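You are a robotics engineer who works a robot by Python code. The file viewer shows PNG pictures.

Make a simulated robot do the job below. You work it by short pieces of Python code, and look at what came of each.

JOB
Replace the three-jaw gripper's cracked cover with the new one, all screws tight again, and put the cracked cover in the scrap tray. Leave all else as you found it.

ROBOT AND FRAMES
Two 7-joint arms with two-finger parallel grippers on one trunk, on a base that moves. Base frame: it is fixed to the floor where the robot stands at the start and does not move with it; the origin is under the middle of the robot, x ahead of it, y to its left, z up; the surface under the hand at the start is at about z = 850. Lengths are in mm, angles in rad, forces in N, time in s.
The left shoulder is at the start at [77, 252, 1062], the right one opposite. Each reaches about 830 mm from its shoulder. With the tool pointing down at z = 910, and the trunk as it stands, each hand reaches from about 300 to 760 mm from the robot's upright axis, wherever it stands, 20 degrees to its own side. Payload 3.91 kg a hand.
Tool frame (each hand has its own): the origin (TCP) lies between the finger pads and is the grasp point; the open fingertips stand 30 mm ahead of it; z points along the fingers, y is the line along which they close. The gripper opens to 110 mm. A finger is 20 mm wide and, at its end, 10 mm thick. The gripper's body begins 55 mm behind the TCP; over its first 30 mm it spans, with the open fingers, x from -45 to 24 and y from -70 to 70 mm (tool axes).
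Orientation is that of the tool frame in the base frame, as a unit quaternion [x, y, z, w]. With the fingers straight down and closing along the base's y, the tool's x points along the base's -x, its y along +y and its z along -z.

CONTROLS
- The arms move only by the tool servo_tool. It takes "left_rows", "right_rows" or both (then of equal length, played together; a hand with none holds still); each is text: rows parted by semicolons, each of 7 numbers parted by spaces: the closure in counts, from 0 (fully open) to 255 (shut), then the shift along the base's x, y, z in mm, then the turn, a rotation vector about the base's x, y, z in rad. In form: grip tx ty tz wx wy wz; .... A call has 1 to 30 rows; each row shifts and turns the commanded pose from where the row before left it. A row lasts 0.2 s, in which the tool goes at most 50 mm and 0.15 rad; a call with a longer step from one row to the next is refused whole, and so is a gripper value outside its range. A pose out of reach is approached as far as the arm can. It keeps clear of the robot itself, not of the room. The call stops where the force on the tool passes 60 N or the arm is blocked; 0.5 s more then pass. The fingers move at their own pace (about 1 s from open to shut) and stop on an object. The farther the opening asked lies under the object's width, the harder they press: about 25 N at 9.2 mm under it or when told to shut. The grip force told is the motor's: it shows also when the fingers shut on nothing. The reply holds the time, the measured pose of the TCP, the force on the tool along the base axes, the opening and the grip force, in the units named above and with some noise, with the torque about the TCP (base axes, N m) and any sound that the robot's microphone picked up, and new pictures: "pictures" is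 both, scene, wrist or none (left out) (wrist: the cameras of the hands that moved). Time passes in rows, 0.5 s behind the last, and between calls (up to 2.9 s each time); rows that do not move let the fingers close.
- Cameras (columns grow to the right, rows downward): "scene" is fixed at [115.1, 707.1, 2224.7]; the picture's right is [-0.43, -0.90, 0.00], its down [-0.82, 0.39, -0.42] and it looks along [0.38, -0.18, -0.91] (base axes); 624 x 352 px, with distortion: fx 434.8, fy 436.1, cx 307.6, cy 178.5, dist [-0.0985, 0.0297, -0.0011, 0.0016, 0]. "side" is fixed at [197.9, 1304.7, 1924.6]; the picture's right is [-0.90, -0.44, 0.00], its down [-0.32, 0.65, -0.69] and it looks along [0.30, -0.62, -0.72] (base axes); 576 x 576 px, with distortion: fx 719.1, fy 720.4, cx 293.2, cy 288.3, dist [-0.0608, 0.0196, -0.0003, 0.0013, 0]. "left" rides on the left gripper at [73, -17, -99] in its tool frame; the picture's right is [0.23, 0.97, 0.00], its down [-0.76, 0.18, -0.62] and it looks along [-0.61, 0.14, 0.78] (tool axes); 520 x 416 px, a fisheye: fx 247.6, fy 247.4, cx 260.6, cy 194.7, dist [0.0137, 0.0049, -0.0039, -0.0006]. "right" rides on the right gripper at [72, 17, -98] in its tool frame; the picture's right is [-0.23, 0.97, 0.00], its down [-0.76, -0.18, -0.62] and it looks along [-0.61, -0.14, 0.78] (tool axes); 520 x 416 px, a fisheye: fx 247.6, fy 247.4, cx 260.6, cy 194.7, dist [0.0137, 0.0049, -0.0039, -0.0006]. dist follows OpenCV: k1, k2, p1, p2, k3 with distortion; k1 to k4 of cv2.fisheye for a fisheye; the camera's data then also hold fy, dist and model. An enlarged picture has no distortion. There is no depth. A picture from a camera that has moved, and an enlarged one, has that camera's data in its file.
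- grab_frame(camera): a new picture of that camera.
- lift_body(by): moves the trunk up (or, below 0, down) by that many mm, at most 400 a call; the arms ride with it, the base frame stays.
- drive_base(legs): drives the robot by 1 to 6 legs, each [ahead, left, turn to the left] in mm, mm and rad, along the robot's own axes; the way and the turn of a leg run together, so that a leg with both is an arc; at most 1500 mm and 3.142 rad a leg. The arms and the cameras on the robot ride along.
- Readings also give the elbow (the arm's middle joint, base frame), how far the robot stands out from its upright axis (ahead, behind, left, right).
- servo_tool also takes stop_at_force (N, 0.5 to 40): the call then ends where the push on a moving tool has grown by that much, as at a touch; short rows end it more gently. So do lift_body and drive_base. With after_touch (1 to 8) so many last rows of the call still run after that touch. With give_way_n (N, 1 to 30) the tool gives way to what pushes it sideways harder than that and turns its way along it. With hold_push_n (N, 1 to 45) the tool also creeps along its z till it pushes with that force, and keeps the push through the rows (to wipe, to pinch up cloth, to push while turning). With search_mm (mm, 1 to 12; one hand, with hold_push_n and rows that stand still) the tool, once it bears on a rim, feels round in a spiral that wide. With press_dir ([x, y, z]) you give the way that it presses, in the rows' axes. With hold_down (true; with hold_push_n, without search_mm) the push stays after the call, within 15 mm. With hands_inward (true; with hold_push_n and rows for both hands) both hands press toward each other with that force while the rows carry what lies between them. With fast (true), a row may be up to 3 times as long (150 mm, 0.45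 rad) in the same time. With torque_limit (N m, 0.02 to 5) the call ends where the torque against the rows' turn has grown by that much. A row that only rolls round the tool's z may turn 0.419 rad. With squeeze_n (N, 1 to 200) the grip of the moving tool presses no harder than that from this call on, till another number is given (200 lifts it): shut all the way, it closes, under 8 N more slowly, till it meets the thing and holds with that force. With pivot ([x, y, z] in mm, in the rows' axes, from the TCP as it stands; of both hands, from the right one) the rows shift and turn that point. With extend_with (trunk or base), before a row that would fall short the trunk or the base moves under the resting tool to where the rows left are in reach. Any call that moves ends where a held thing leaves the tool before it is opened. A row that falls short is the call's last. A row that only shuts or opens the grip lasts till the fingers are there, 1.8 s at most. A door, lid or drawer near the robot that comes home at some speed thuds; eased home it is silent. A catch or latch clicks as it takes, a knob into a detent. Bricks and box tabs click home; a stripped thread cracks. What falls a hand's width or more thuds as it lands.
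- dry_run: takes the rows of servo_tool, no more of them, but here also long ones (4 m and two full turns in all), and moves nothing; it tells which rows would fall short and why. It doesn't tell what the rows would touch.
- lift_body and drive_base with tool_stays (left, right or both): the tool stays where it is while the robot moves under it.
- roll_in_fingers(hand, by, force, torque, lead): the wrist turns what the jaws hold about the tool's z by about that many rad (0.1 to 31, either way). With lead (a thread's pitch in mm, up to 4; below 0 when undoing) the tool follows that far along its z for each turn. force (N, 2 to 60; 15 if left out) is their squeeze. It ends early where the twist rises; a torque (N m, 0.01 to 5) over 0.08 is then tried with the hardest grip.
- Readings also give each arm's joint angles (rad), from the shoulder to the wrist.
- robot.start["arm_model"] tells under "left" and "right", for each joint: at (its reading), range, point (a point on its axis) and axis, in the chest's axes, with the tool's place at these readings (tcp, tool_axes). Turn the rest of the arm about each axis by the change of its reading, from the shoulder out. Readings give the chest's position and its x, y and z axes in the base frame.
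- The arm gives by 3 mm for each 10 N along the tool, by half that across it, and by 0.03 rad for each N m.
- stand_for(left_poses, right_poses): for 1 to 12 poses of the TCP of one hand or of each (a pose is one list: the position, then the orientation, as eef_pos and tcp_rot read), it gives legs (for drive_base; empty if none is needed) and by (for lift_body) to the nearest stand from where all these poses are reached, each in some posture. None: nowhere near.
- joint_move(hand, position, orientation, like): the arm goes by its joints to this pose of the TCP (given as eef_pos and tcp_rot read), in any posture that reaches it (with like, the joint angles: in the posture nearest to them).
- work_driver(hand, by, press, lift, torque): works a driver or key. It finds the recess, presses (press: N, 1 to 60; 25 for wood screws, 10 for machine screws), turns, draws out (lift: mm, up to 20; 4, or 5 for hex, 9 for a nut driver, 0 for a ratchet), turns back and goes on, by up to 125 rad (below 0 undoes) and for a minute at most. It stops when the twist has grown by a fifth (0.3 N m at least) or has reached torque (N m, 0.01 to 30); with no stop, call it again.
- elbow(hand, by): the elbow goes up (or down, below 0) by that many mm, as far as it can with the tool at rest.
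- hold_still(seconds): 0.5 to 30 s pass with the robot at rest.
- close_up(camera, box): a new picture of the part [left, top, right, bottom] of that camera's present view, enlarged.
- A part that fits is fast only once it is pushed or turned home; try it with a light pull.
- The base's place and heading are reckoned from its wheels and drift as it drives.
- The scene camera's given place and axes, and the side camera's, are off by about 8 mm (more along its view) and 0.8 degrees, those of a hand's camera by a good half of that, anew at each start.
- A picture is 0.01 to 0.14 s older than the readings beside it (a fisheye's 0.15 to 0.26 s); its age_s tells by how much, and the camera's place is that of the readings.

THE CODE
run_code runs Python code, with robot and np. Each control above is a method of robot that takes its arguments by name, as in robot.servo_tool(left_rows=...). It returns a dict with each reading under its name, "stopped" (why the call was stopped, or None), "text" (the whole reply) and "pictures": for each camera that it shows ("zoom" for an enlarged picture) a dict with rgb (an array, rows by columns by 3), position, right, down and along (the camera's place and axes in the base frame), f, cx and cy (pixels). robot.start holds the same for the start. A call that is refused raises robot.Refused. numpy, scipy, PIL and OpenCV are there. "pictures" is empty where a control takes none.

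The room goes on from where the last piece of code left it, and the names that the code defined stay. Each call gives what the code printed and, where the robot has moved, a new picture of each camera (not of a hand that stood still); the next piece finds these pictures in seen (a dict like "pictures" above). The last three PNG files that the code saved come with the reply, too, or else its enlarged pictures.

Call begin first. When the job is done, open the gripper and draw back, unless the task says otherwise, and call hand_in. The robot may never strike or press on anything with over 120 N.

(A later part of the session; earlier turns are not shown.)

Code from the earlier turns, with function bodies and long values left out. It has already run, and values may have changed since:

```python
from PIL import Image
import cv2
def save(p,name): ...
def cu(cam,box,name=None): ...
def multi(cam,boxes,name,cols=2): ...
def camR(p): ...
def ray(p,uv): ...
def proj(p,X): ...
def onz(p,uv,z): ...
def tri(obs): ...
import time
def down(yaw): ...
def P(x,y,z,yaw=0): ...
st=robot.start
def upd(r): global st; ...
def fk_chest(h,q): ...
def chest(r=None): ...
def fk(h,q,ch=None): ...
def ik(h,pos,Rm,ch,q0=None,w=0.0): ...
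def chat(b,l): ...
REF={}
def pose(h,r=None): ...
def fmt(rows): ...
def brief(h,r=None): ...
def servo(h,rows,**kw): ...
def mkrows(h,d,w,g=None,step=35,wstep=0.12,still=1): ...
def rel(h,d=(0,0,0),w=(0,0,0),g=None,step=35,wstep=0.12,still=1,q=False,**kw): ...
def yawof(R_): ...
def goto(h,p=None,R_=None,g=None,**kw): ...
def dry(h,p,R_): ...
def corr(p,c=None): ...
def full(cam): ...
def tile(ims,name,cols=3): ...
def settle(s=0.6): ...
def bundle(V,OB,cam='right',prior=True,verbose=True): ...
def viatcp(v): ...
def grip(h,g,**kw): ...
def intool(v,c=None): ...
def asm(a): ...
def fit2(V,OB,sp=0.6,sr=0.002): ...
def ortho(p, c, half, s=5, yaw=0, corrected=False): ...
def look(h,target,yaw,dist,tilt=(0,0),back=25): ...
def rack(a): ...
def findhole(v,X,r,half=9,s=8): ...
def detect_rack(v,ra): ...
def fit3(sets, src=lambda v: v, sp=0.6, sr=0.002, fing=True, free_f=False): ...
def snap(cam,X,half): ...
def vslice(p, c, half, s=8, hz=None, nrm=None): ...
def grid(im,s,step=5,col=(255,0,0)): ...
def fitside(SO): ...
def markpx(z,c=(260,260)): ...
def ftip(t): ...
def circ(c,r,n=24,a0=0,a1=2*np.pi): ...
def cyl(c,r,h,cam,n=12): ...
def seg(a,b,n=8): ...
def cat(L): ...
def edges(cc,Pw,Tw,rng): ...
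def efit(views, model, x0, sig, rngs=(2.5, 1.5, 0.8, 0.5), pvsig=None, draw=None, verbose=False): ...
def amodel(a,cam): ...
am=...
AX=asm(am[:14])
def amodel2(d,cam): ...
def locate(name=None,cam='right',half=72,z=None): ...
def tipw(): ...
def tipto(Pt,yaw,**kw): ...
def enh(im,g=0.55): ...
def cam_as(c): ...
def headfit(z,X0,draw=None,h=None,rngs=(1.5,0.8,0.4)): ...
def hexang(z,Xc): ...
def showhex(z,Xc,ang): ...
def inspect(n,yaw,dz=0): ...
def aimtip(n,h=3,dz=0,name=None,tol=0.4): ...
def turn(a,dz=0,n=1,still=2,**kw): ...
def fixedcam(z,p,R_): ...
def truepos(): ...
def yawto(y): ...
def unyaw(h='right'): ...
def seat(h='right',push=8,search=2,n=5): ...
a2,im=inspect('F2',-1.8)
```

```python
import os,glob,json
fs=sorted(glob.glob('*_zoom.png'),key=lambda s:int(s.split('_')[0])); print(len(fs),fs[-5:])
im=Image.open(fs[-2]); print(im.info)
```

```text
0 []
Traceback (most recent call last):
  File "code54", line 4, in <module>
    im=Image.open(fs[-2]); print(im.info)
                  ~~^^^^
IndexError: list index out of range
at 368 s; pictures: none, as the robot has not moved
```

```python
def snaptip():
    p,R_=pose('right'); z=snap('right',tipw(),14); return z
yaw=np.radians(19-180)
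tipto(AX['F2']+[0,0,48],yaw,q=True); tipto(AX['F2']+[0,0,4],yaw,stop_at_force=5,q=True); settle()
X=aimtip('F2',h=2.5,tol=0.4)
r=rel('right',[0,0,-8],step=1,stop_at_force=5,still=0,q=True); settle(0.5); X=locate(); e=tipw()-X['F2']; print('tip-screw',e)
ims=[enh(snap('side',AX['F2'],12)['rgb'])]
if e[2]>-2:
    r=seat(search=1.5,push=12); X=locate(); print('tip-screw',tipw()-X['F2'])
else: turn(0,-3.5)
ims.append(enh(snap('side',AX['F2'],12)['rgb']))
for i in range(10):
    r=turn(0.052,still=1)
    if abs(r['right_ft_torque'][2])>2.5: break
ims.append(enh(snap('side',AX['F2'],12)['rgb']))
rel('right',[0,0,14],step=3); ims.append(enh(snap('side',AX['F2'],12)['rgb']))
tile(ims,'a.png',2)
```

```text
locate [1.14 0.96 0.9 ] dth 0.0024 [(135, 248, 0.08)]
  err [-0.66  1.15 -2.15]
locate [ 0.93  0.58 -1.2 ] dth 0.0025 [(134, 248, 0.08)]
  err [-0.28 -0.22  0.75]
right t 375.5 p [ 625.8  671.3 1054.9] yaw -2.812 z -0.002 -0.000 F [0.7, -0.2, 0.8] T [0.02, 0.0, 0.01] gap 21.4 25.3 stop stopped in row 5 (right hand): the force on the tool changed by as much as was asked; the commanded pose now lies on the row's line, as far along as the tool got
   > right joints allow a turn about the tool's z of: [1.571, -4.363]
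   > stopped in row 5 (right hand): the force on the tool changed by as much as was asked; the commanded pose now lies on the row's line, as far along as the tool got
locate [-0.09 -0.97  0.06] dth 0.0027 [(140, 248, 0.08)]
tip-screw [0.5  0.26 0.09]
right t 392.9 p [ 624.5  670.8 1054.8] yaw -2.800 z 0.008 0.012 F [1.4, 0.1, 8.2] T [0.11, -0.2, -0.03] gap 21.4 24.4 stop None
   > right joints allow a turn about the tool's z of: [1.571, -4.363]
   > the right tool went since the first touch: [-1.2, -1.1, 0.0]
locate [ 0.54 -0.46 -1.01] dth 0.0258 [(116, 248, 0.15)]
tip-screw [0.55 0.   1.09]
yaw -2.759 z 1054.1 F [2.0, 0.6, 6.9] T [0.11, -0.2, -0.04] gap 21.4 25.1  
yaw -2.706 z 1054.1 F [0.7, 0.1, 8.9] T [0.12, -0.19, -0.01] gap 21.4 25.3  
yaw -2.659 z 1054.8 F [1.5, -0.9, 8.3] T [0.04, -0.18, -0.01] gap 21.4 25.1  
yaw -2.607 z 1054.8 F [0.8, -0.3, 9.4] T [0.05, -0.06, -0.06] gap 21.4 24.9  
yaw -2.555 z 1054.8 F [0.6, -0.6, 8.0] T [0.03, -0.04, 0.0] gap 21.4 25.4  
yaw -2.505 z 1054.8 F [0.2, 0.3, 8.1] T [0.02, -0.08, 0.03] gap 21.4 25.2  
yaw -2.448 z 1054.8 F [0.2, -0.1, 7.2] T [-0.03, -0.09, 0.04] gap 21.4 25.1  
yaw -2.399 z 1054.8 F [-0.3, 0.6, 8.3] T [0.02, -0.04, -0.01] gap 21.4 24.9  
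yaw -2.347 z 1054.8 F [0.1, -0.3, 8.0] T [0.0, -0.06, 0.0] gap 21.4 25.1  
yaw -2.292 z 1054.8 F [0.0, -0.1, 7.9] T [-0.04, 0.01, -0.03] gap 21.4 25.3  
right t 399.8 p [ 624.5  670.7 1064.3] yaw -2.294 z 0.002 0.001 F [0.1, 0.0, -0.5] T [-0.03, -0.02, 0.0] gap 21.4 25.2 stop None
   > right joints allow a turn about the tool's z of: [2.094, -3.84]
at 400 s; pictures: scene, right, side, a.png
```

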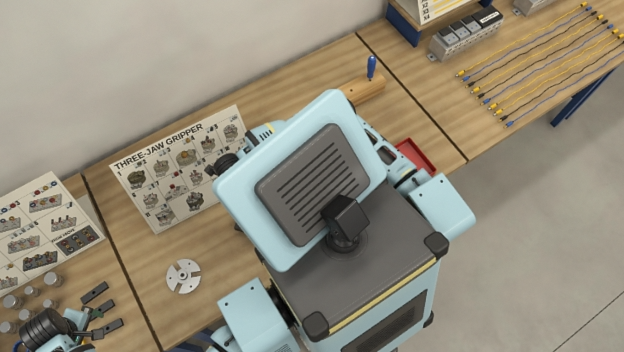

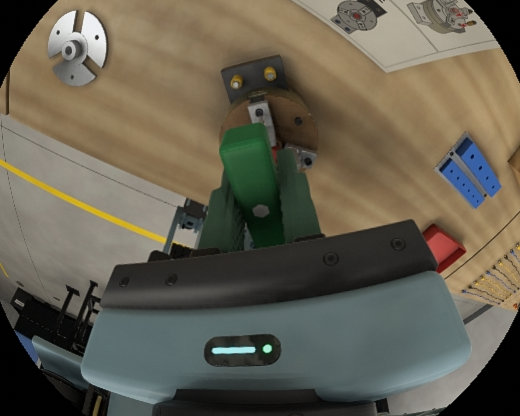

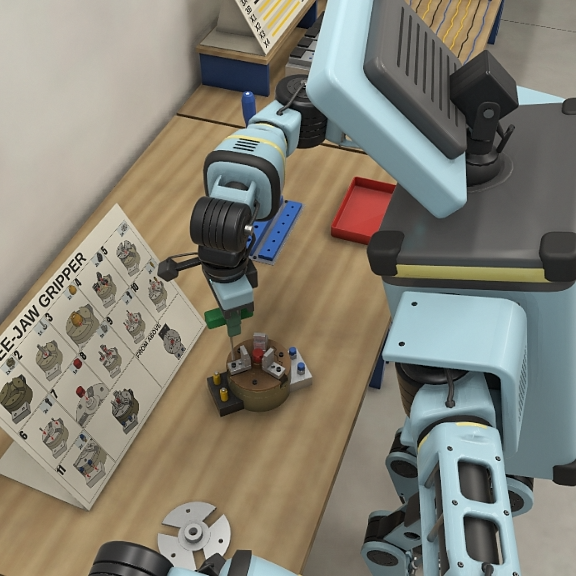

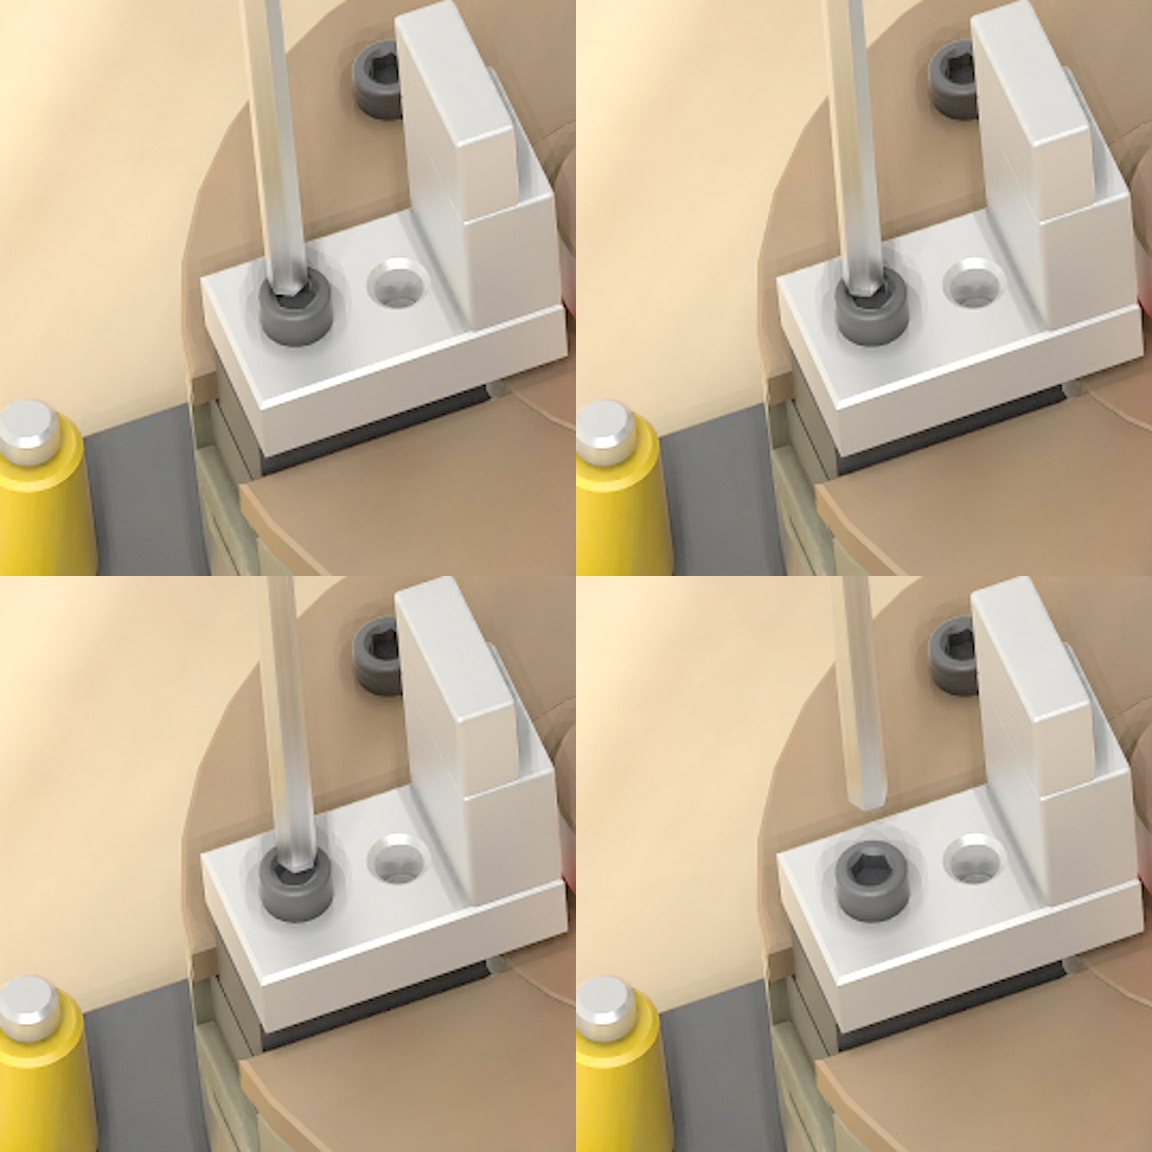

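```python
tipto(AX['F2']+[0,0,8],-2.29,q=True); yawto(-0.5); settle()
X=aimtip('F2',h=5,tol=0.6)
t=time.time()
r=upd(robot.work_driver(hand='right',by=3.2,press=10,lift=5,torque=0.5)); brief('right'); print(time.time()-t)
settle(); X=locate(); print('tip-screw',tipw()-X['F2'])
tile([enh(snap('right',tipw(),12)['rgb']),enh(snap('side',AX['F2'],22)['rgb'])],'a.png',2)
```

```text
locate [-1.14  0.02 -1.04] dth 0.0020 [(139, 248, 0.11)]
  err [-1.78  0.65 -3.59]
locate [0.1  0.44 0.18] dth 0.0015 [(138, 248, 0.1)]
  err [ 0.09 -0.29  0.33]
right t 446.7 p [ 627.   673.  1051.5] yaw 2.925 z -0.014 0.002 F [-0.2, 0.5, -0.9] T [0.02, 0.03, 0.0] gap 21.4 24.8 stop None
   > turned: 3.176
154.53962421417236
locate [ 1.45  0.73 -1.41] dth 0.0031 [(152, 248, 0.09)]
tip-screw [-0.94 -0.13 -1.74]
at 447 s; pictures: scene, right, side, a.png
```

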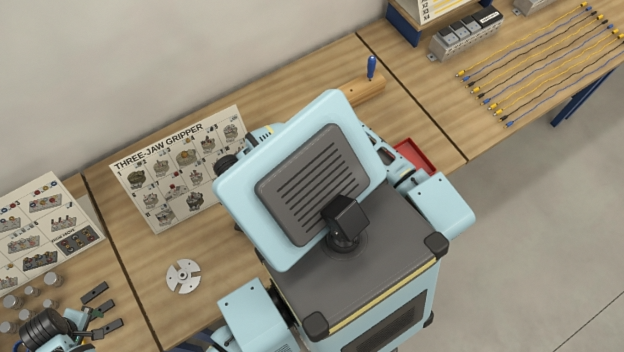

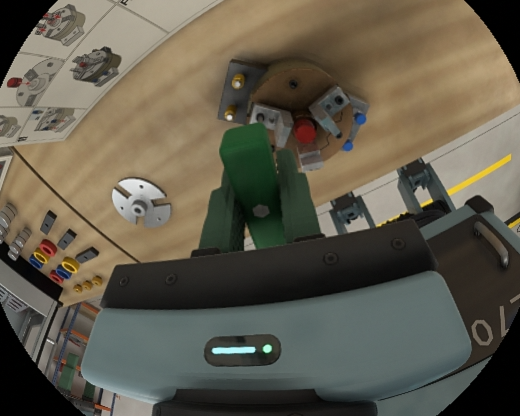

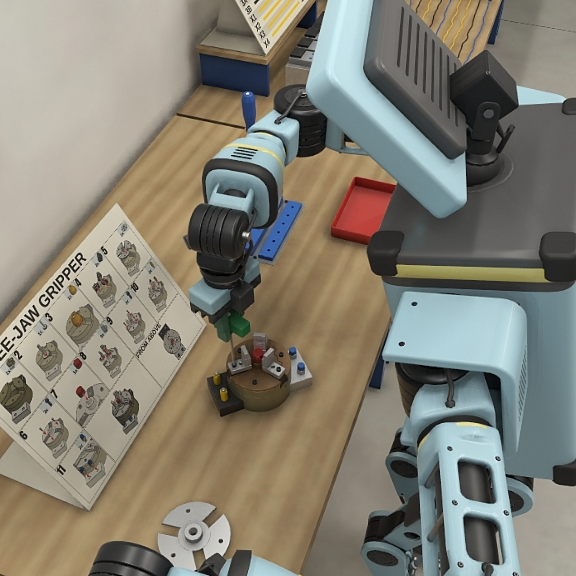

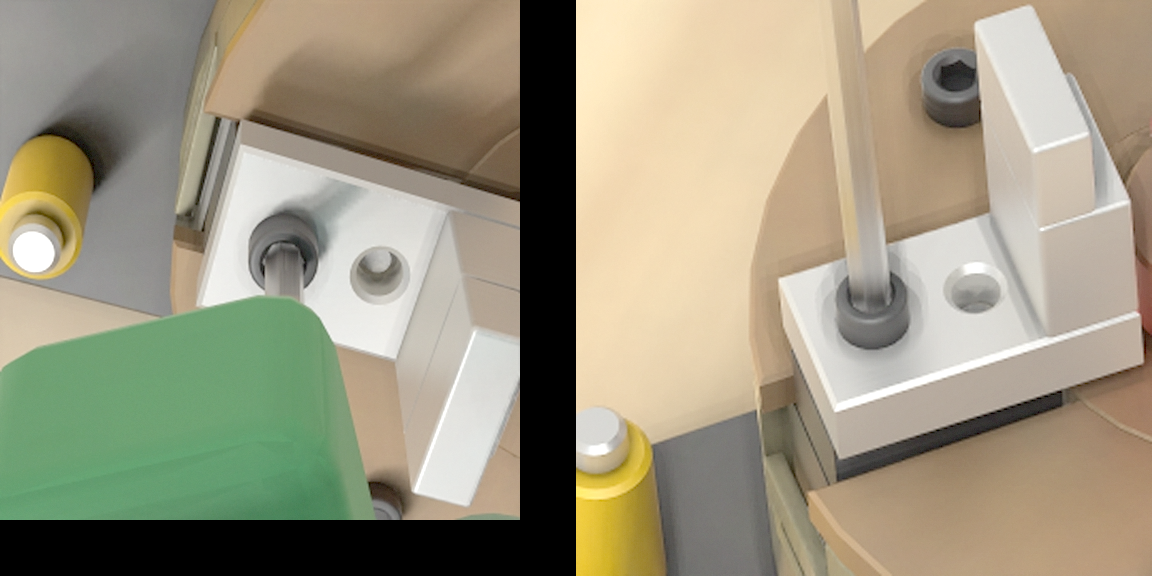

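```python
print('key deg',np.degrees(unyaw())%60)
rel('right',[0,0,12],step=3,q=True); 
rel('right',[0,0,35],q=True); rel('right',w=[0,0,-1.8-unyaw()],q=True)
a2,im=inspect('F2',-1.8)
p,R_=pose('right')
zs=snap('side',p+R_.apply([0,0,95]),30); a,e=vslice(zs,p+R_.apply([0,0,95]),10,25,12)
zb=snap('side',[920,57,935],30); b,e=vslice(zb,[920,57,930],10,25,12)
tile([im,grid(a,25,1),grid(b,25,1)],'a.png')
```

```text
key deg 47.59866112072024
locate [-0.33  0.63 -0.8 ] dth 0.0080 [(128, 248, 0.12)]
F2 head off [-0.34 -0.74  0.  ] hex deg 4.1 0.15196109015772152
at 454 s; pictures: scene, right, side, a.png
```

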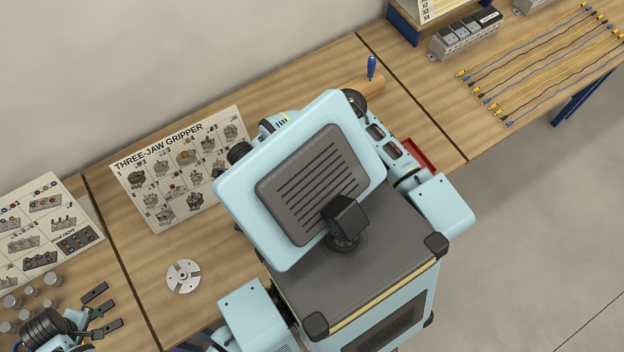

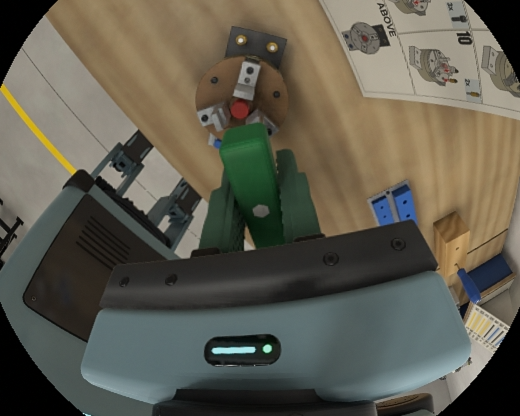

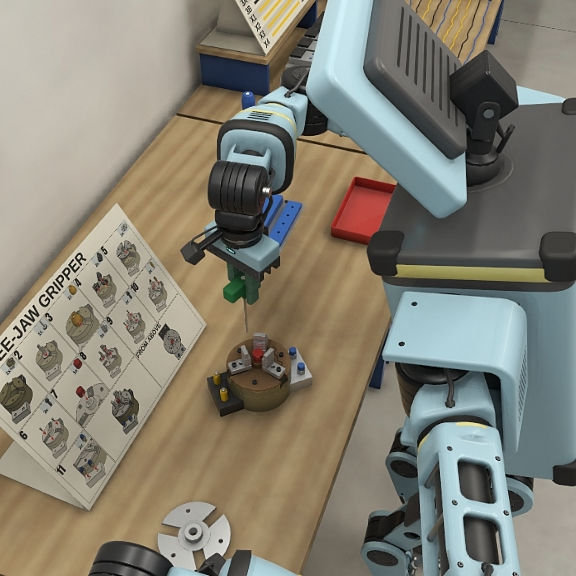

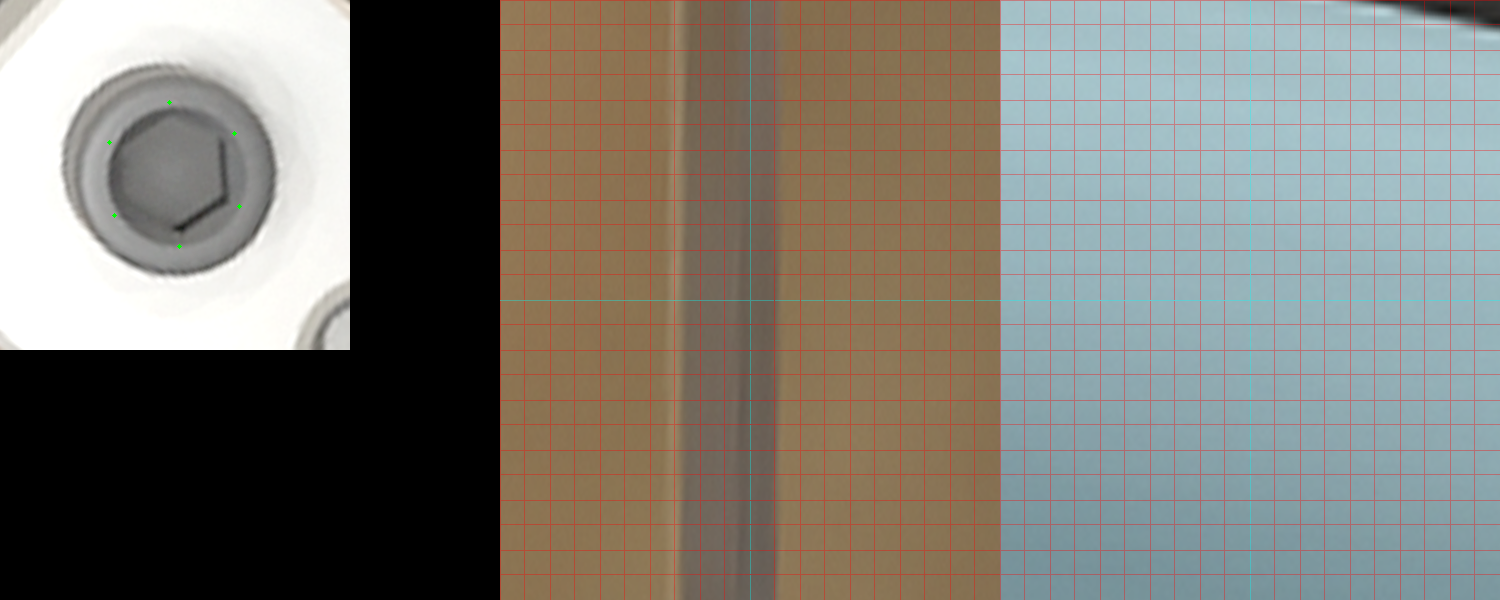

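```python
now=dict(cu('side',[205,325,315,425])); now['cam']='side'
def headvsjaw(z,k,draw=None):
    th=am[2]+{2:0,0:2*np.pi/3,1:-2*np.pi/3}[k]; er=np.array([np.cos(th),np.sin(th),0]); et=np.array([-np.sin(th),np.cos(th),0]); c=np.array([am[0],am[1],0])
    def m(d,cam):
        o=c+[d[0],d[1],0]; H=o+45*er+[0,0,936.75+d[2]]
        dd=H[:2]-cam[:2]; b=np.arctan2(dd[1],dd[0])
        return cat([circ(H,4.05,16,b-1.5,b+1.5),circ(o+45*er+[0,0,931.75+d[3]],4.2,16,b+np.pi-1.5,b+np.pi+1.5),circ(o+(45-d[4])*er+[0,0,931.75],3.3,16)])
    d=efit([z],m,[0,0,0,0,12],[2,2,1,1,0.01],rngs=(1.5,1,0.5,0.4),draw=draw); return d
a,e=vslice(REF['side_asm'],AX['F2']+[-3,-3,-3],18,20,14); b,e=vslice(now,AX['F2']+[-3,-3,-3],18,20,14)
c_,e=vslice(REF['side_asm'],AX['F0']+[3,0,-3],18,20,14); d_,e=vslice(now,AX['F0']+[3,0,-3],18,20,14)
tile([grid(enh(i),20,2) for i in (a,b,c_,d_)],'a.png',2)
```

```text
at 454 s; pictures: a.png
```

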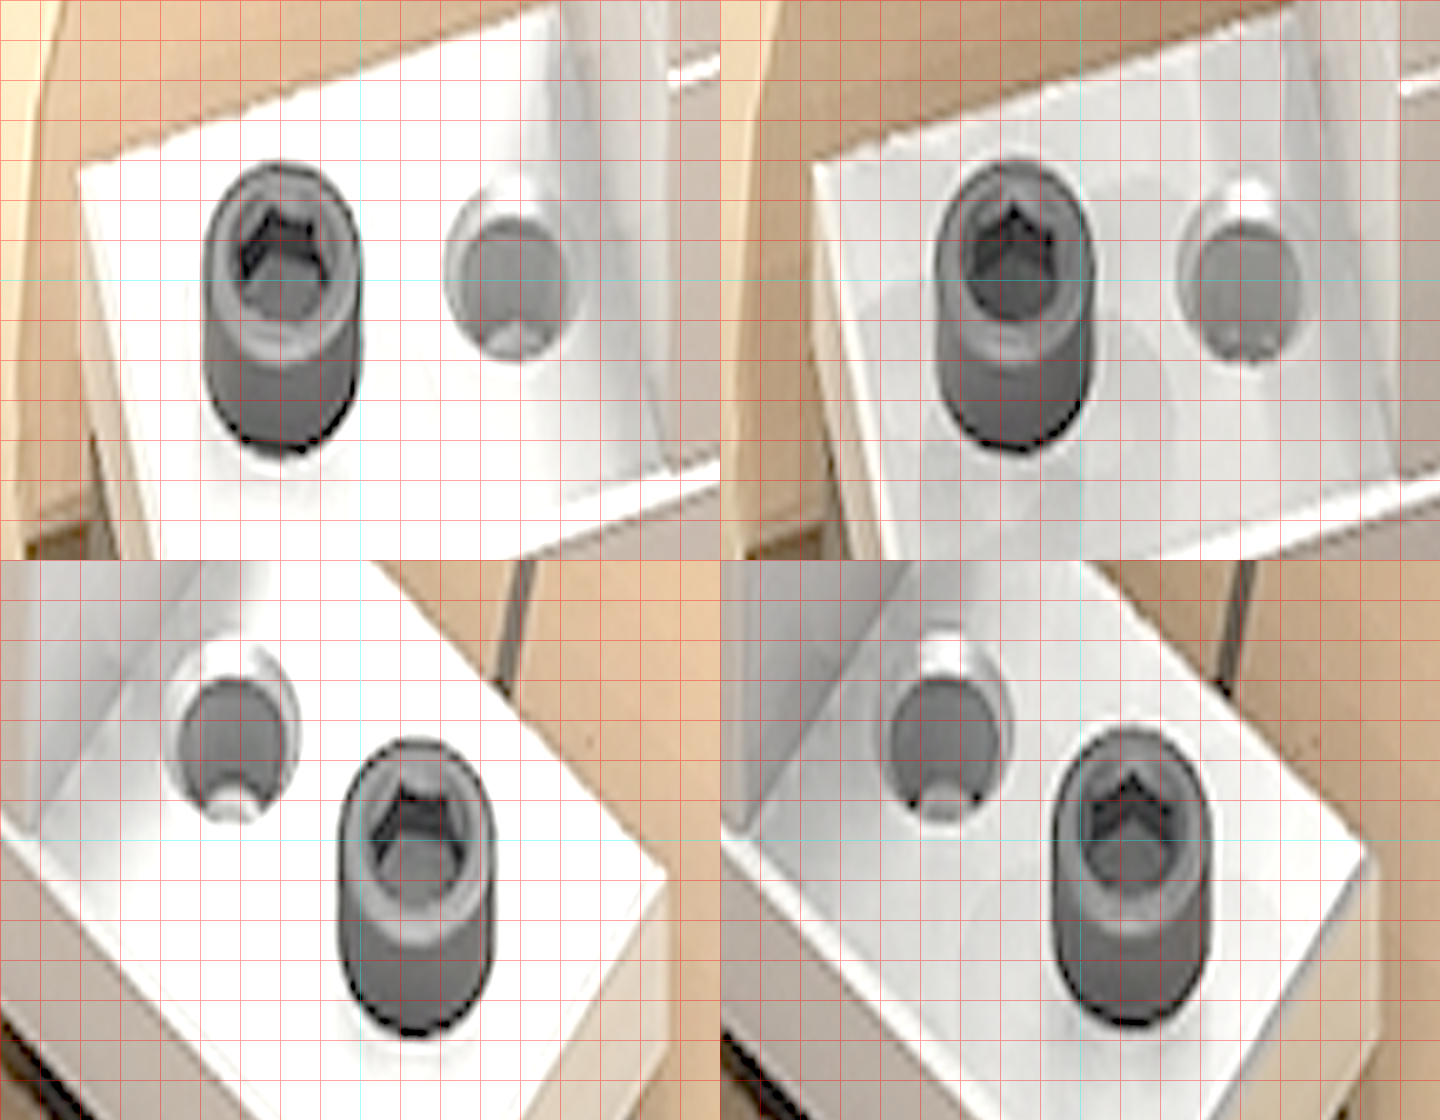

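```python
def tipmeasure(n,X=None,dz=0):
    # offset of tip from the actual head (head fitted from its visible half)
    X=X or locate(); z=snap('right',X[n],14)
    return X,z
OFF={'F2':np.array([-0.5,-0.75,0])}
def aimtip(n,h=3,dz=0,name=None,tol=0.4):
    for i in range(4):
        X=locate(name); X[n]=X[n]+OFF.get(n,0); e=X[n]+[0,0,h+dz]-tipw(); print('  err',e)
        if np.linalg.norm(e[:2])<tol and abs(e[2])<2: break
        rel('right',e*[1,1,abs(e[2])>1.5],still=2,q=True,step=10); settle(0.5)
    return X
yaw=np.radians(4-120)
tipto(AX['F2']+[0,0,48],yaw,q=True); tipto(AX['F2']+OFF['F2']+[0,0,3],yaw,stop_at_force=5,q=True); settle()
X=aimtip('F2',h=2.0,tol=0.4)
r=rel('right',[0,0,-8],step=1,stop_at_force=5,still=0,q=True); settle(0.5); X=locate(); e=tipw()-X['F2']-OFF['F2']; print('tip-screw',e)
for k in range(3):
    if e[2]>-2:
        r=seat(search=1.5,push=8); X=locate(); e=tipw()-X['F2']-OFF['F2']; print('tip-screw',e)
tile([enh(snap('right',tipw(),12)['rgb']),enh(snap('side',AX['F2'],22)['rgb'])],'a.png',2)
```

```text
locate [-0.24  0.92 -0.14] dth 0.0014 [(74, 248, 0.09)]
  err [-1.58  0.31 -3.49]
locate [-0.66  0.77 -0.49] dth -0.0001 [(67, 248, 0.08)]
  err [ 0.55  0.31 -0.44]
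locate [ 0.59  0.11 -0.31] dth 0.0008 [(70, 248, 0.08)]
  err [ 0.07 -0.62 -0.06]
locate [0.07 0.88 0.8 ] dth 0.0017 [(72, 248, 0.09)]
  err [-0.48  0.77  0.15]
right t 464.1 p [ 625.4  672.2 1054.2] yaw -2.032 z 0.003 -0.008 F [1.4, 0.6, -0.8] T [-0.02, -0.02, 0.01] gap 21.4 25.2 stop stopped in row 6 (right hand): the force on the tool changed by as much as was asked; the commanded pose now lies on the row's line, as far along as the tool got
   > right joints allow a turn about the tool's z of: [2.443, -3.491]
   > stopped in row 6 (right hand): the force on the tool changed by as much as was asked; the commanded pose now lies on the row's line, as far along as the tool got
locate [ 0.03  0.35 -0.09] dth 0.0020 [(76, 248, 0.08)]
tip-screw [ 0.14  0.15 -0.46]
right t 481.5 p [ 625.8  672.3 1053.5] yaw -2.017 z 0.003 0.002 F [-0.2, 0.8, 7.8] T [0.14, 0.04, 0.01] gap 21.4 24.9 stop None
   > right joints allow a turn about the tool's z of: [2.443, -3.491]
   > the right tool went since the first touch: [0.3, -1.0, 0.0]
locate [ 0.89  0.82 -0.73] dth 0.0212 [(70, 248, 0.1)]
tip-screw [ 0.42  0.4  -0.51]
right t 498.1 p [ 622.8  671.  1050.6] yaw -2.046 z 0.007 -0.012 F [1.1, 0.9, 8.0] T [0.06, -0.05, 0.04] gap 21.4 25.0 stop None
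   > right joints allow a turn about the tool's z of: [2.269, -3.491]
   > the right tool went since the first touch: [-1.3, -0.1, -3.0]
locate [-1.53  1.11 -0.86] dth 0.0041 [(57, 248, 0.14)]
tip-screw [-0.25 -2.36 -3.29]
at 498 s; pictures: scene, right, side, a.png
```

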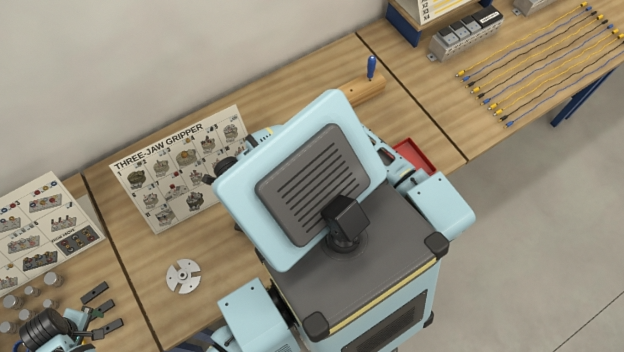

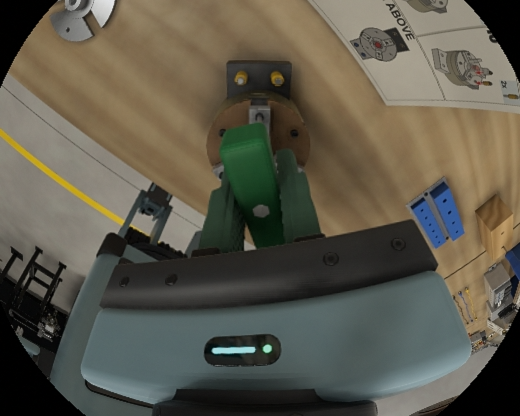

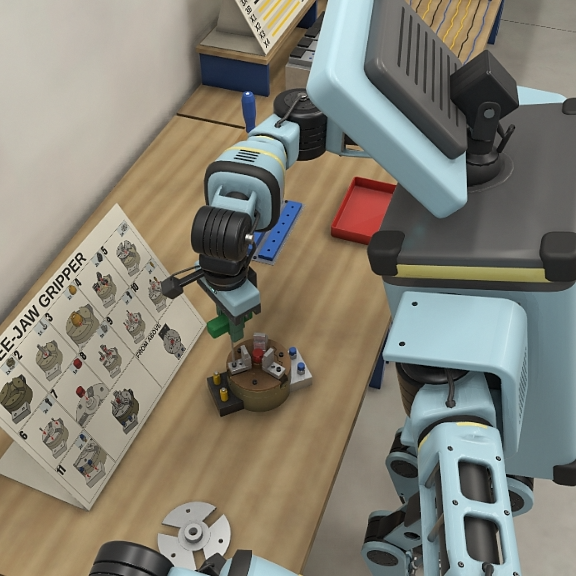

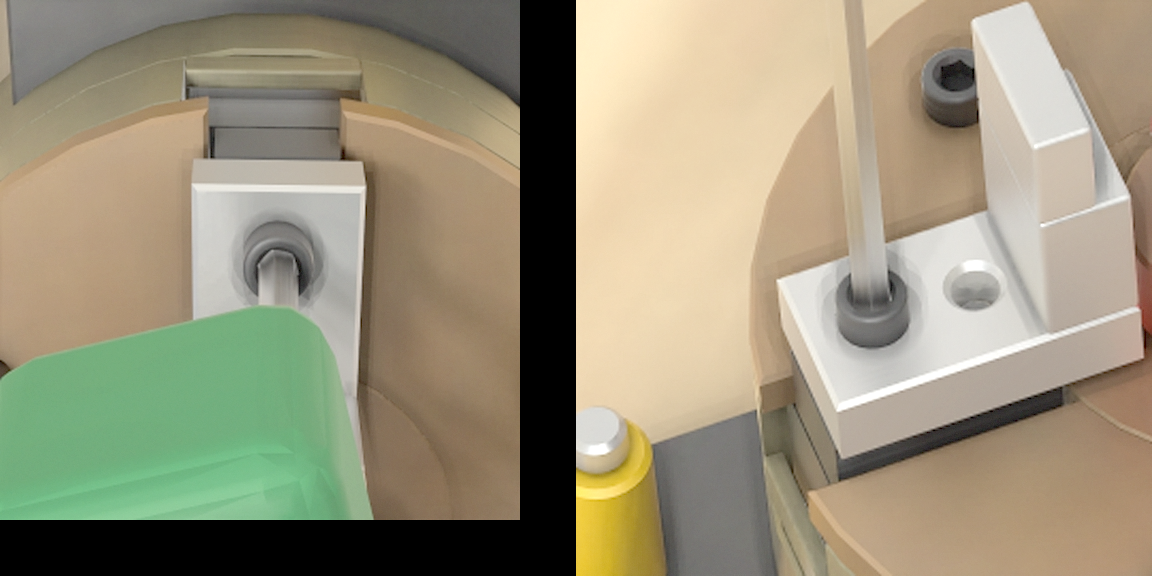

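```python
turn(0,-3.5,n=2)
ims=[]
def sock():
    z=snap('right',tipw(),12); u=proj(corr(z),tipw()); x,y=int(u[0]),int(u[1])
    return cv2.resize(enh(z['rgb'],0.45)[y-55:y+55,x-55:x+55],(330,330),interpolation=cv2.INTER_CUBIC)
ims.append(sock())
for i in range(11):
    r=turn(-0.13,n=2,still=3); ims.append(sock())
    if abs(r['right_ft_torque'][2])>0.25: break
tile(ims,'a.png',4)
```

```text
yaw -2.032 z 1050.5 F [1.2, -1.3, 16.7] T [-0.11, 0.01, -0.03] gap 21.4 25.1  
yaw -2.156 z 1050.5 F [0.6, -0.4, 16.3] T [-0.04, -0.03, 0.03] gap 21.4 25.3  
yaw -2.286 z 1050.5 F [0.6, 0.4, 15.5] T [0.0, -0.04, 0.04] gap 21.4 24.5  
yaw -2.418 z 1050.5 F [0.3, 0.1, 13.4] T [0.03, -0.03, 0.03] gap 21.4 24.6  
yaw -2.549 z 1050.7 F [1.3, 0.0, 13.0] T [0.03, -0.1, 0.01] gap 21.4 25.2  
yaw -2.679 z 1050.7 F [1.2, -0.1, 16.5] T [0.04, -0.09, 0.04] gap 21.4 24.5  
yaw -2.808 z 1051.4 F [1.5, -0.7, 16.3] T [-0.09, -0.15, 0.0] gap 21.4 25.1  
yaw -2.941 z 1051.4 F [1.6, -0.9, 15.3] T [-0.03, -0.1, 0.04] gap 21.4 25.1  
yaw -3.068 z 1050.9 F [-0.2, -1.4, 16.3] T [-0.04, -0.11, 0.06] gap 21.4 25.6  
yaw 3.082 z 1051.6 F [0.2, -0.5, 15.6] T [-0.02, -0.19, 0.0] gap 21.4 24.9  
yaw 2.955 z 1051.6 F [1.6, 0.8, 15.2] T [0.05, -0.19, 0.04] gap 21.4 25.2  
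yaw 2.824 z 1051.9 F [1.4, 1.2, 15.4] T [0.04, -0.13, -0.01] gap 21.4 25.0
at 511 s; pictures: scene, right, side, a.png
```

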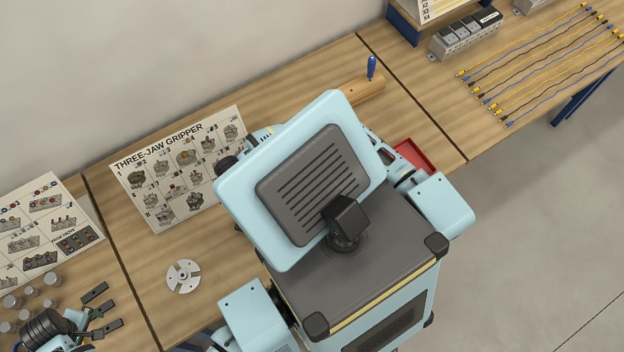

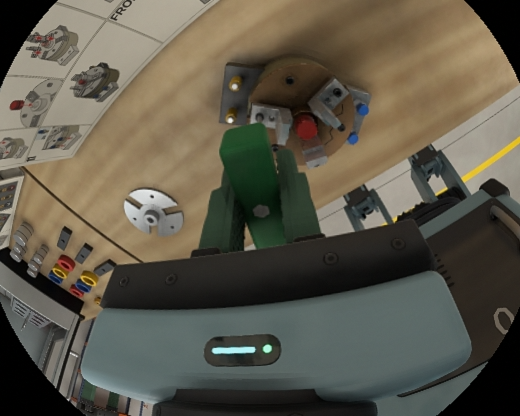

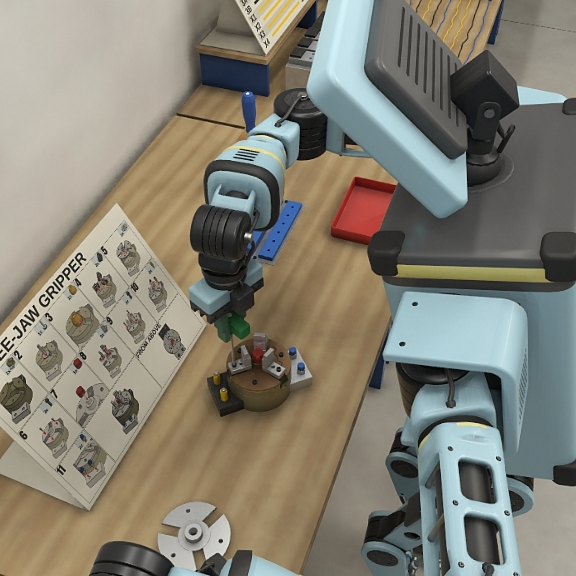

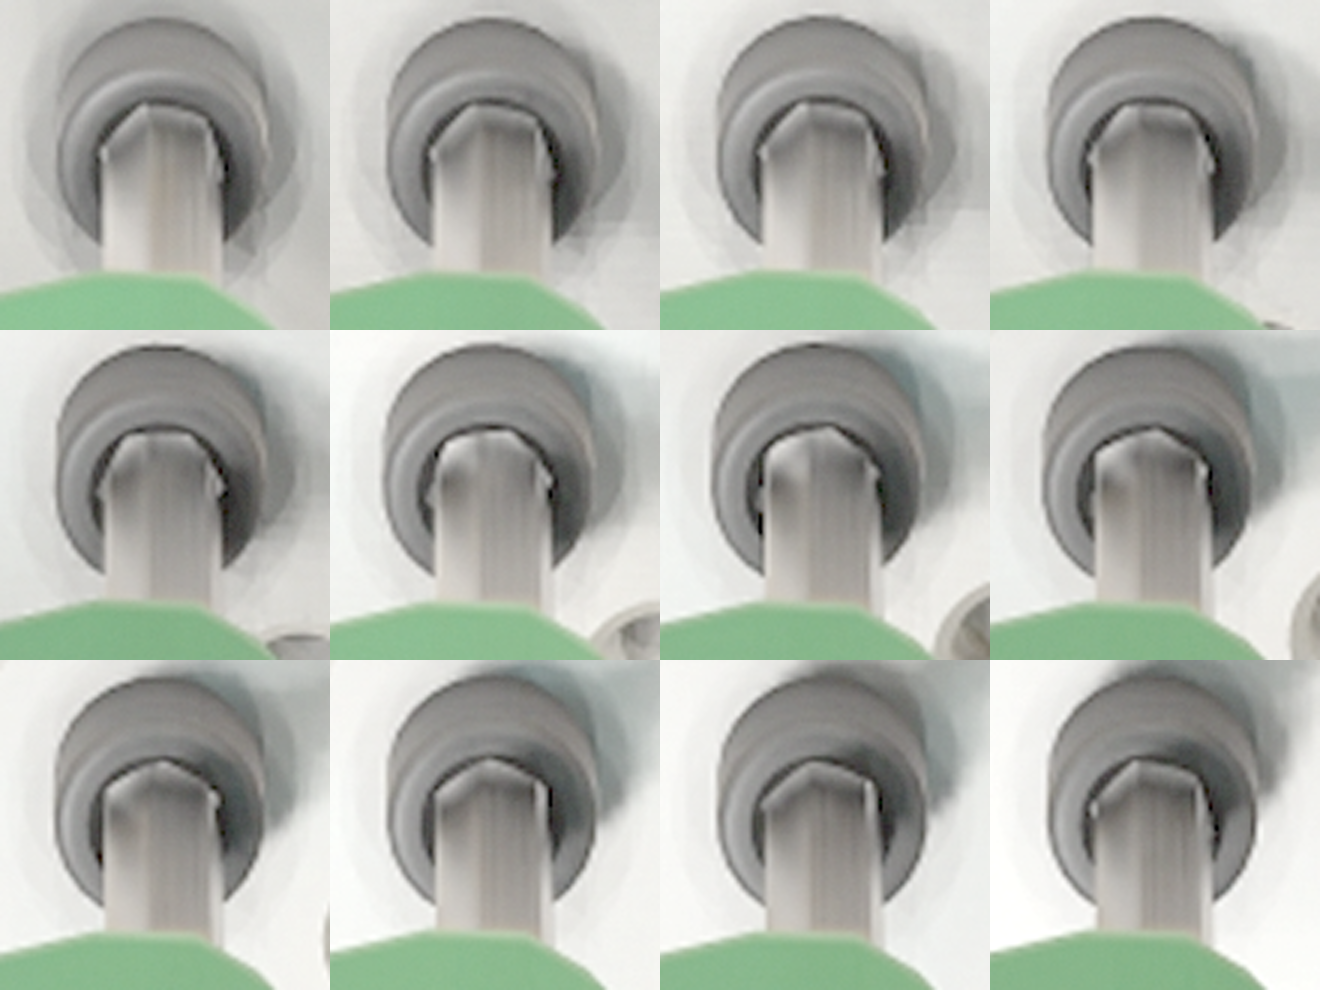

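```python
rel('right',[0,0,14],step=3,q=True); rel('right',[0,0,45],q=True); rel('right',w=[0,0,-1.8-unyaw()],q=True)
a2,im=inspect('F2',-1.8)
goto('right',[720,450,1120],-0.9,q=True); goto('right',[850,220,1110],0.0,q=True)
HT=np.array([909.75,141.1,919.2])
tipto(HT+[0,0,45],0.115,q=True); tipto(HT+[0,0,15],0.115,stop_at_force=5); settle()
z=snap('right',HT,20); zs=snap('side',HT+[0,0,20],40)
print(proj(corr(z),tipw()),proj(corr(z),HT))
tile([im,z,zs],'a.png')
```

```text
locate [-1.39 -0.23 -0.02] dth 0.0033 [(129, 248, 0.1)]
F2 head off [-0.13 -0.52  0.  ] hex deg -15.0 0.17261227084978145
right t 525.4 p [ 911.5  141.4 1054. ] yaw 0.114 z -0.000 0.006 F [0.4, -0.4, 0.1] T [0.01, 0.0, 0.01] gap 21.4 25.3 stop None
   > right joints allow a turn about the tool's z of: [5.934, 0.0]
[263.84 308.61] [261.54 255.49]
at 526 s; pictures: scene, right, side, a.png
```

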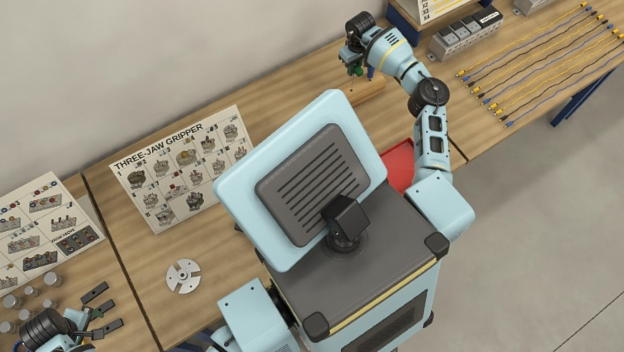

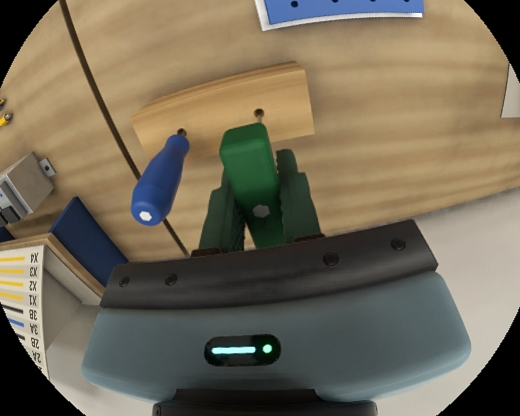

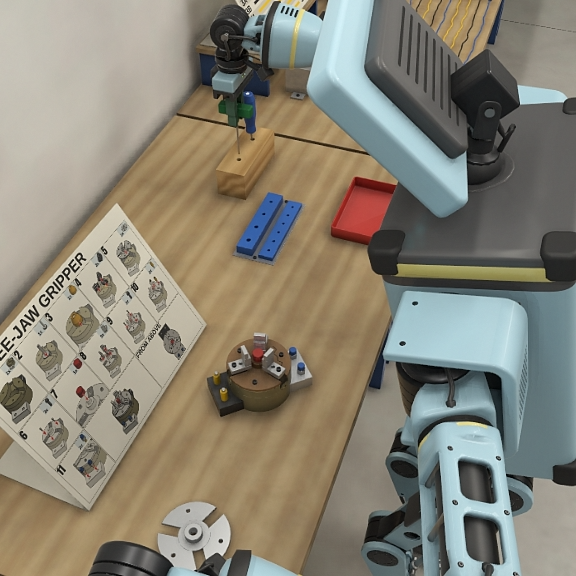

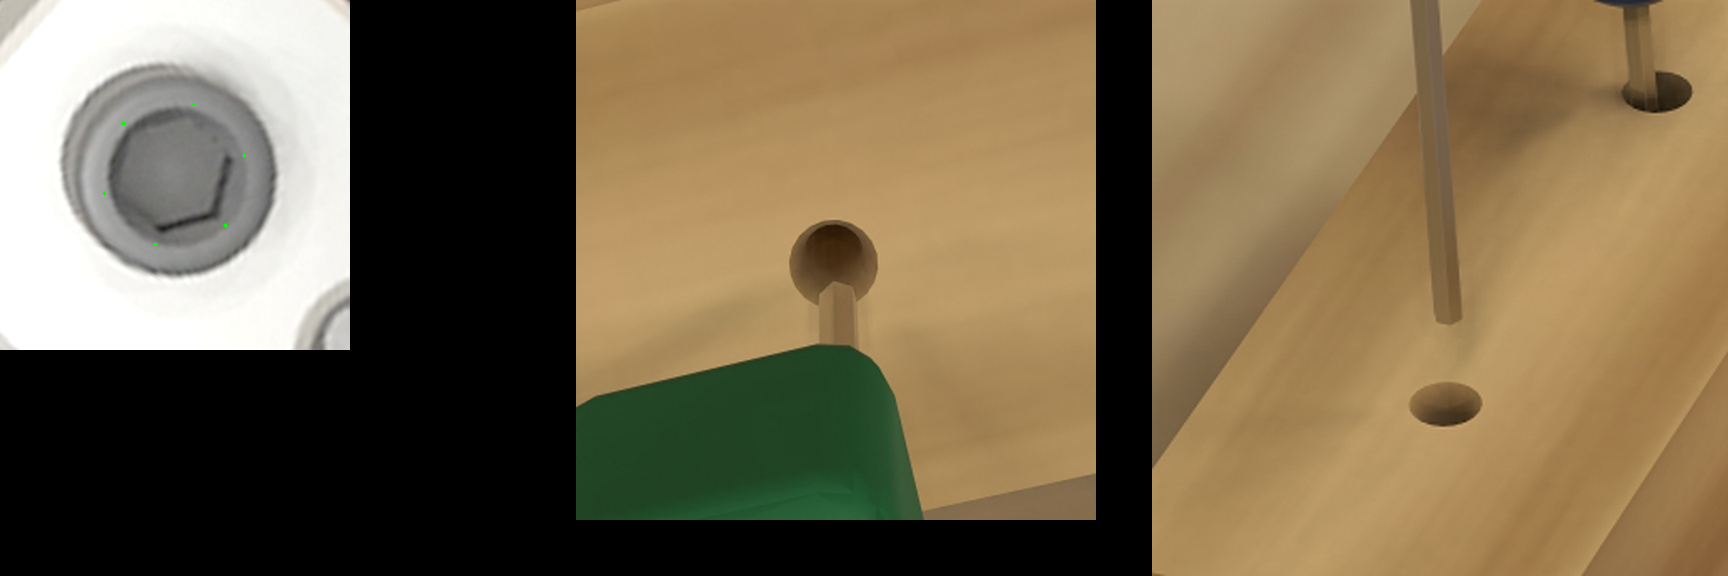

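```python
def intip(z,uv,L=118.0):
    p,R_=z['tcp']; o,d=ray(corr(z),uv); o=R_.inv().apply(o-p); d=R_.inv().apply(d); return o+d*(L-o[2])/d[2]
TIP=intip(z,(262,298)); Hh=onz(corr(z),(257.5,263),HT[2]); print(TIP,Hh,tipw())
e=Hh-tipw(); rel('right',[e[0],e[1],0],q=True)
r=rel('right',[0,0,-90],step=5,stop_at_force=6,still=0); settle(); brief('right')
```

```text
[  2.42  -0.4  118.  ] [910.61 140.49 919.2 ] [909.   141.14 935.9 ]
right t 530.7 p [913.4 140.  973.2] yaw 0.114 z -0.000 0.006 F [0.1, 1.0, -0.5] T [0.0, 0.01, -0.02] gap 21.4 25.1 stop stopped in row 18 (right hand): the force on the tool changed by as much as was asked; the commanded pose now lies on the row's line, as far along as the tool got
   > right joints allow a turn about the tool's z of: [5.934, 0.0]
   > stopped in row 18 (right hand): the force on the tool changed by as much as was asked; the commanded pose now lies on the row's line, as far along as the tool got
right t 531.3 p [913.4 139.9 973.2] yaw 0.114 z -0.000 0.006 F [-1.0, -0.1, -0.4] T [0.01, 0.06, -0.02] gap 21.4 25.3 stop None
at 531 s; pictures: scene, right, side
```

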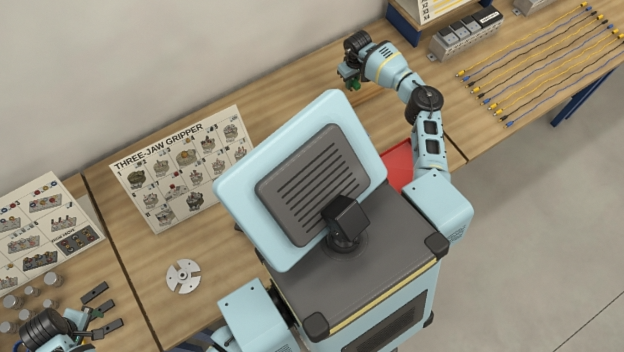

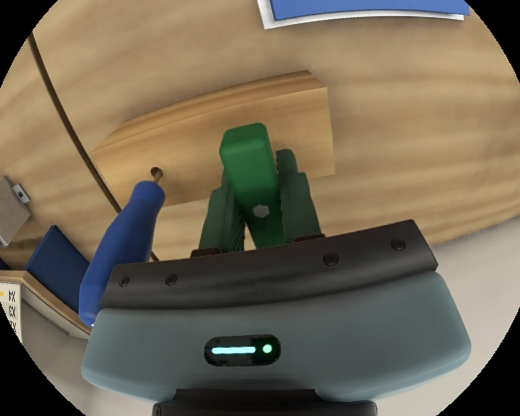

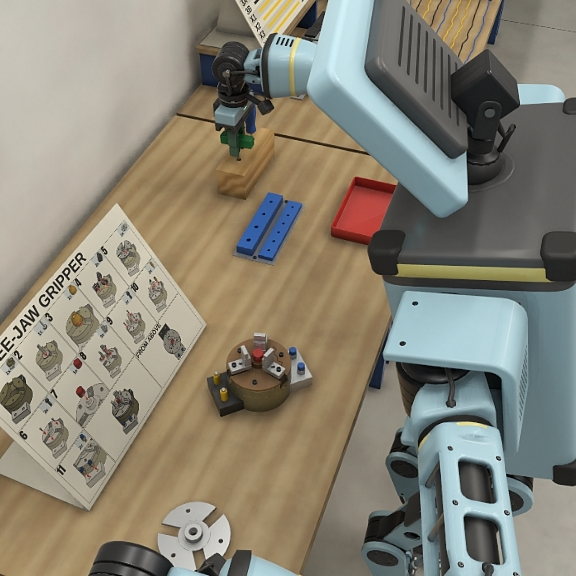

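```python
grip('right',150); rel('right',[0,0,100],q=True)
tile([snap('side',[913,140,960],70),REF['side_tool']],'b.png')
goto('right',[750,420,1080],-1.0,q=True)
def gcount(gap): return int(round((110.4-gap)/110.4*255))
TH=am[2]; ANG=dict(F2=TH,F0=TH+2*np.pi/3,F1=TH-2*np.pi/3,C0=TH+np.pi,C1=TH-np.pi/3,C2=TH+np.pi/3)
print({k:round(np.degrees(v)) for k,v in ANG.items()})
yaw=ANG['C2']-np.pi
goto('right',AX['C2']+[0,0,90],yaw,g=gcount(18),q=True)
goto('right',AX['C2']+[0,0,38],yaw,stop_at_force=5); settle()
X=locate('a.png'); p,R_=pose('right'); print(X['C2']-p)
```

```text
{'F2': 49, 'F0': 169, 'F1': -71, 'C0': 229, 'C1': -11, 'C2': 109}
right t 540.9 p [583.  677.8 959.1] yaw -1.238 z -0.005 0.006 F [-0.3, -0.3, 0.7] T [0.01, -0.02, -0.02] gap 18.5 0.0 stop None
   > right joints allow a turn about the tool's z of: [3.142, -2.967]
locate [ 0.6  -0.11 -0.54] dth -0.0009 [(119, 248, 0.12)]
[  0.28   1.54 -37.93]
at 541 s; pictures: scene, right, side, b.png, a.png
```

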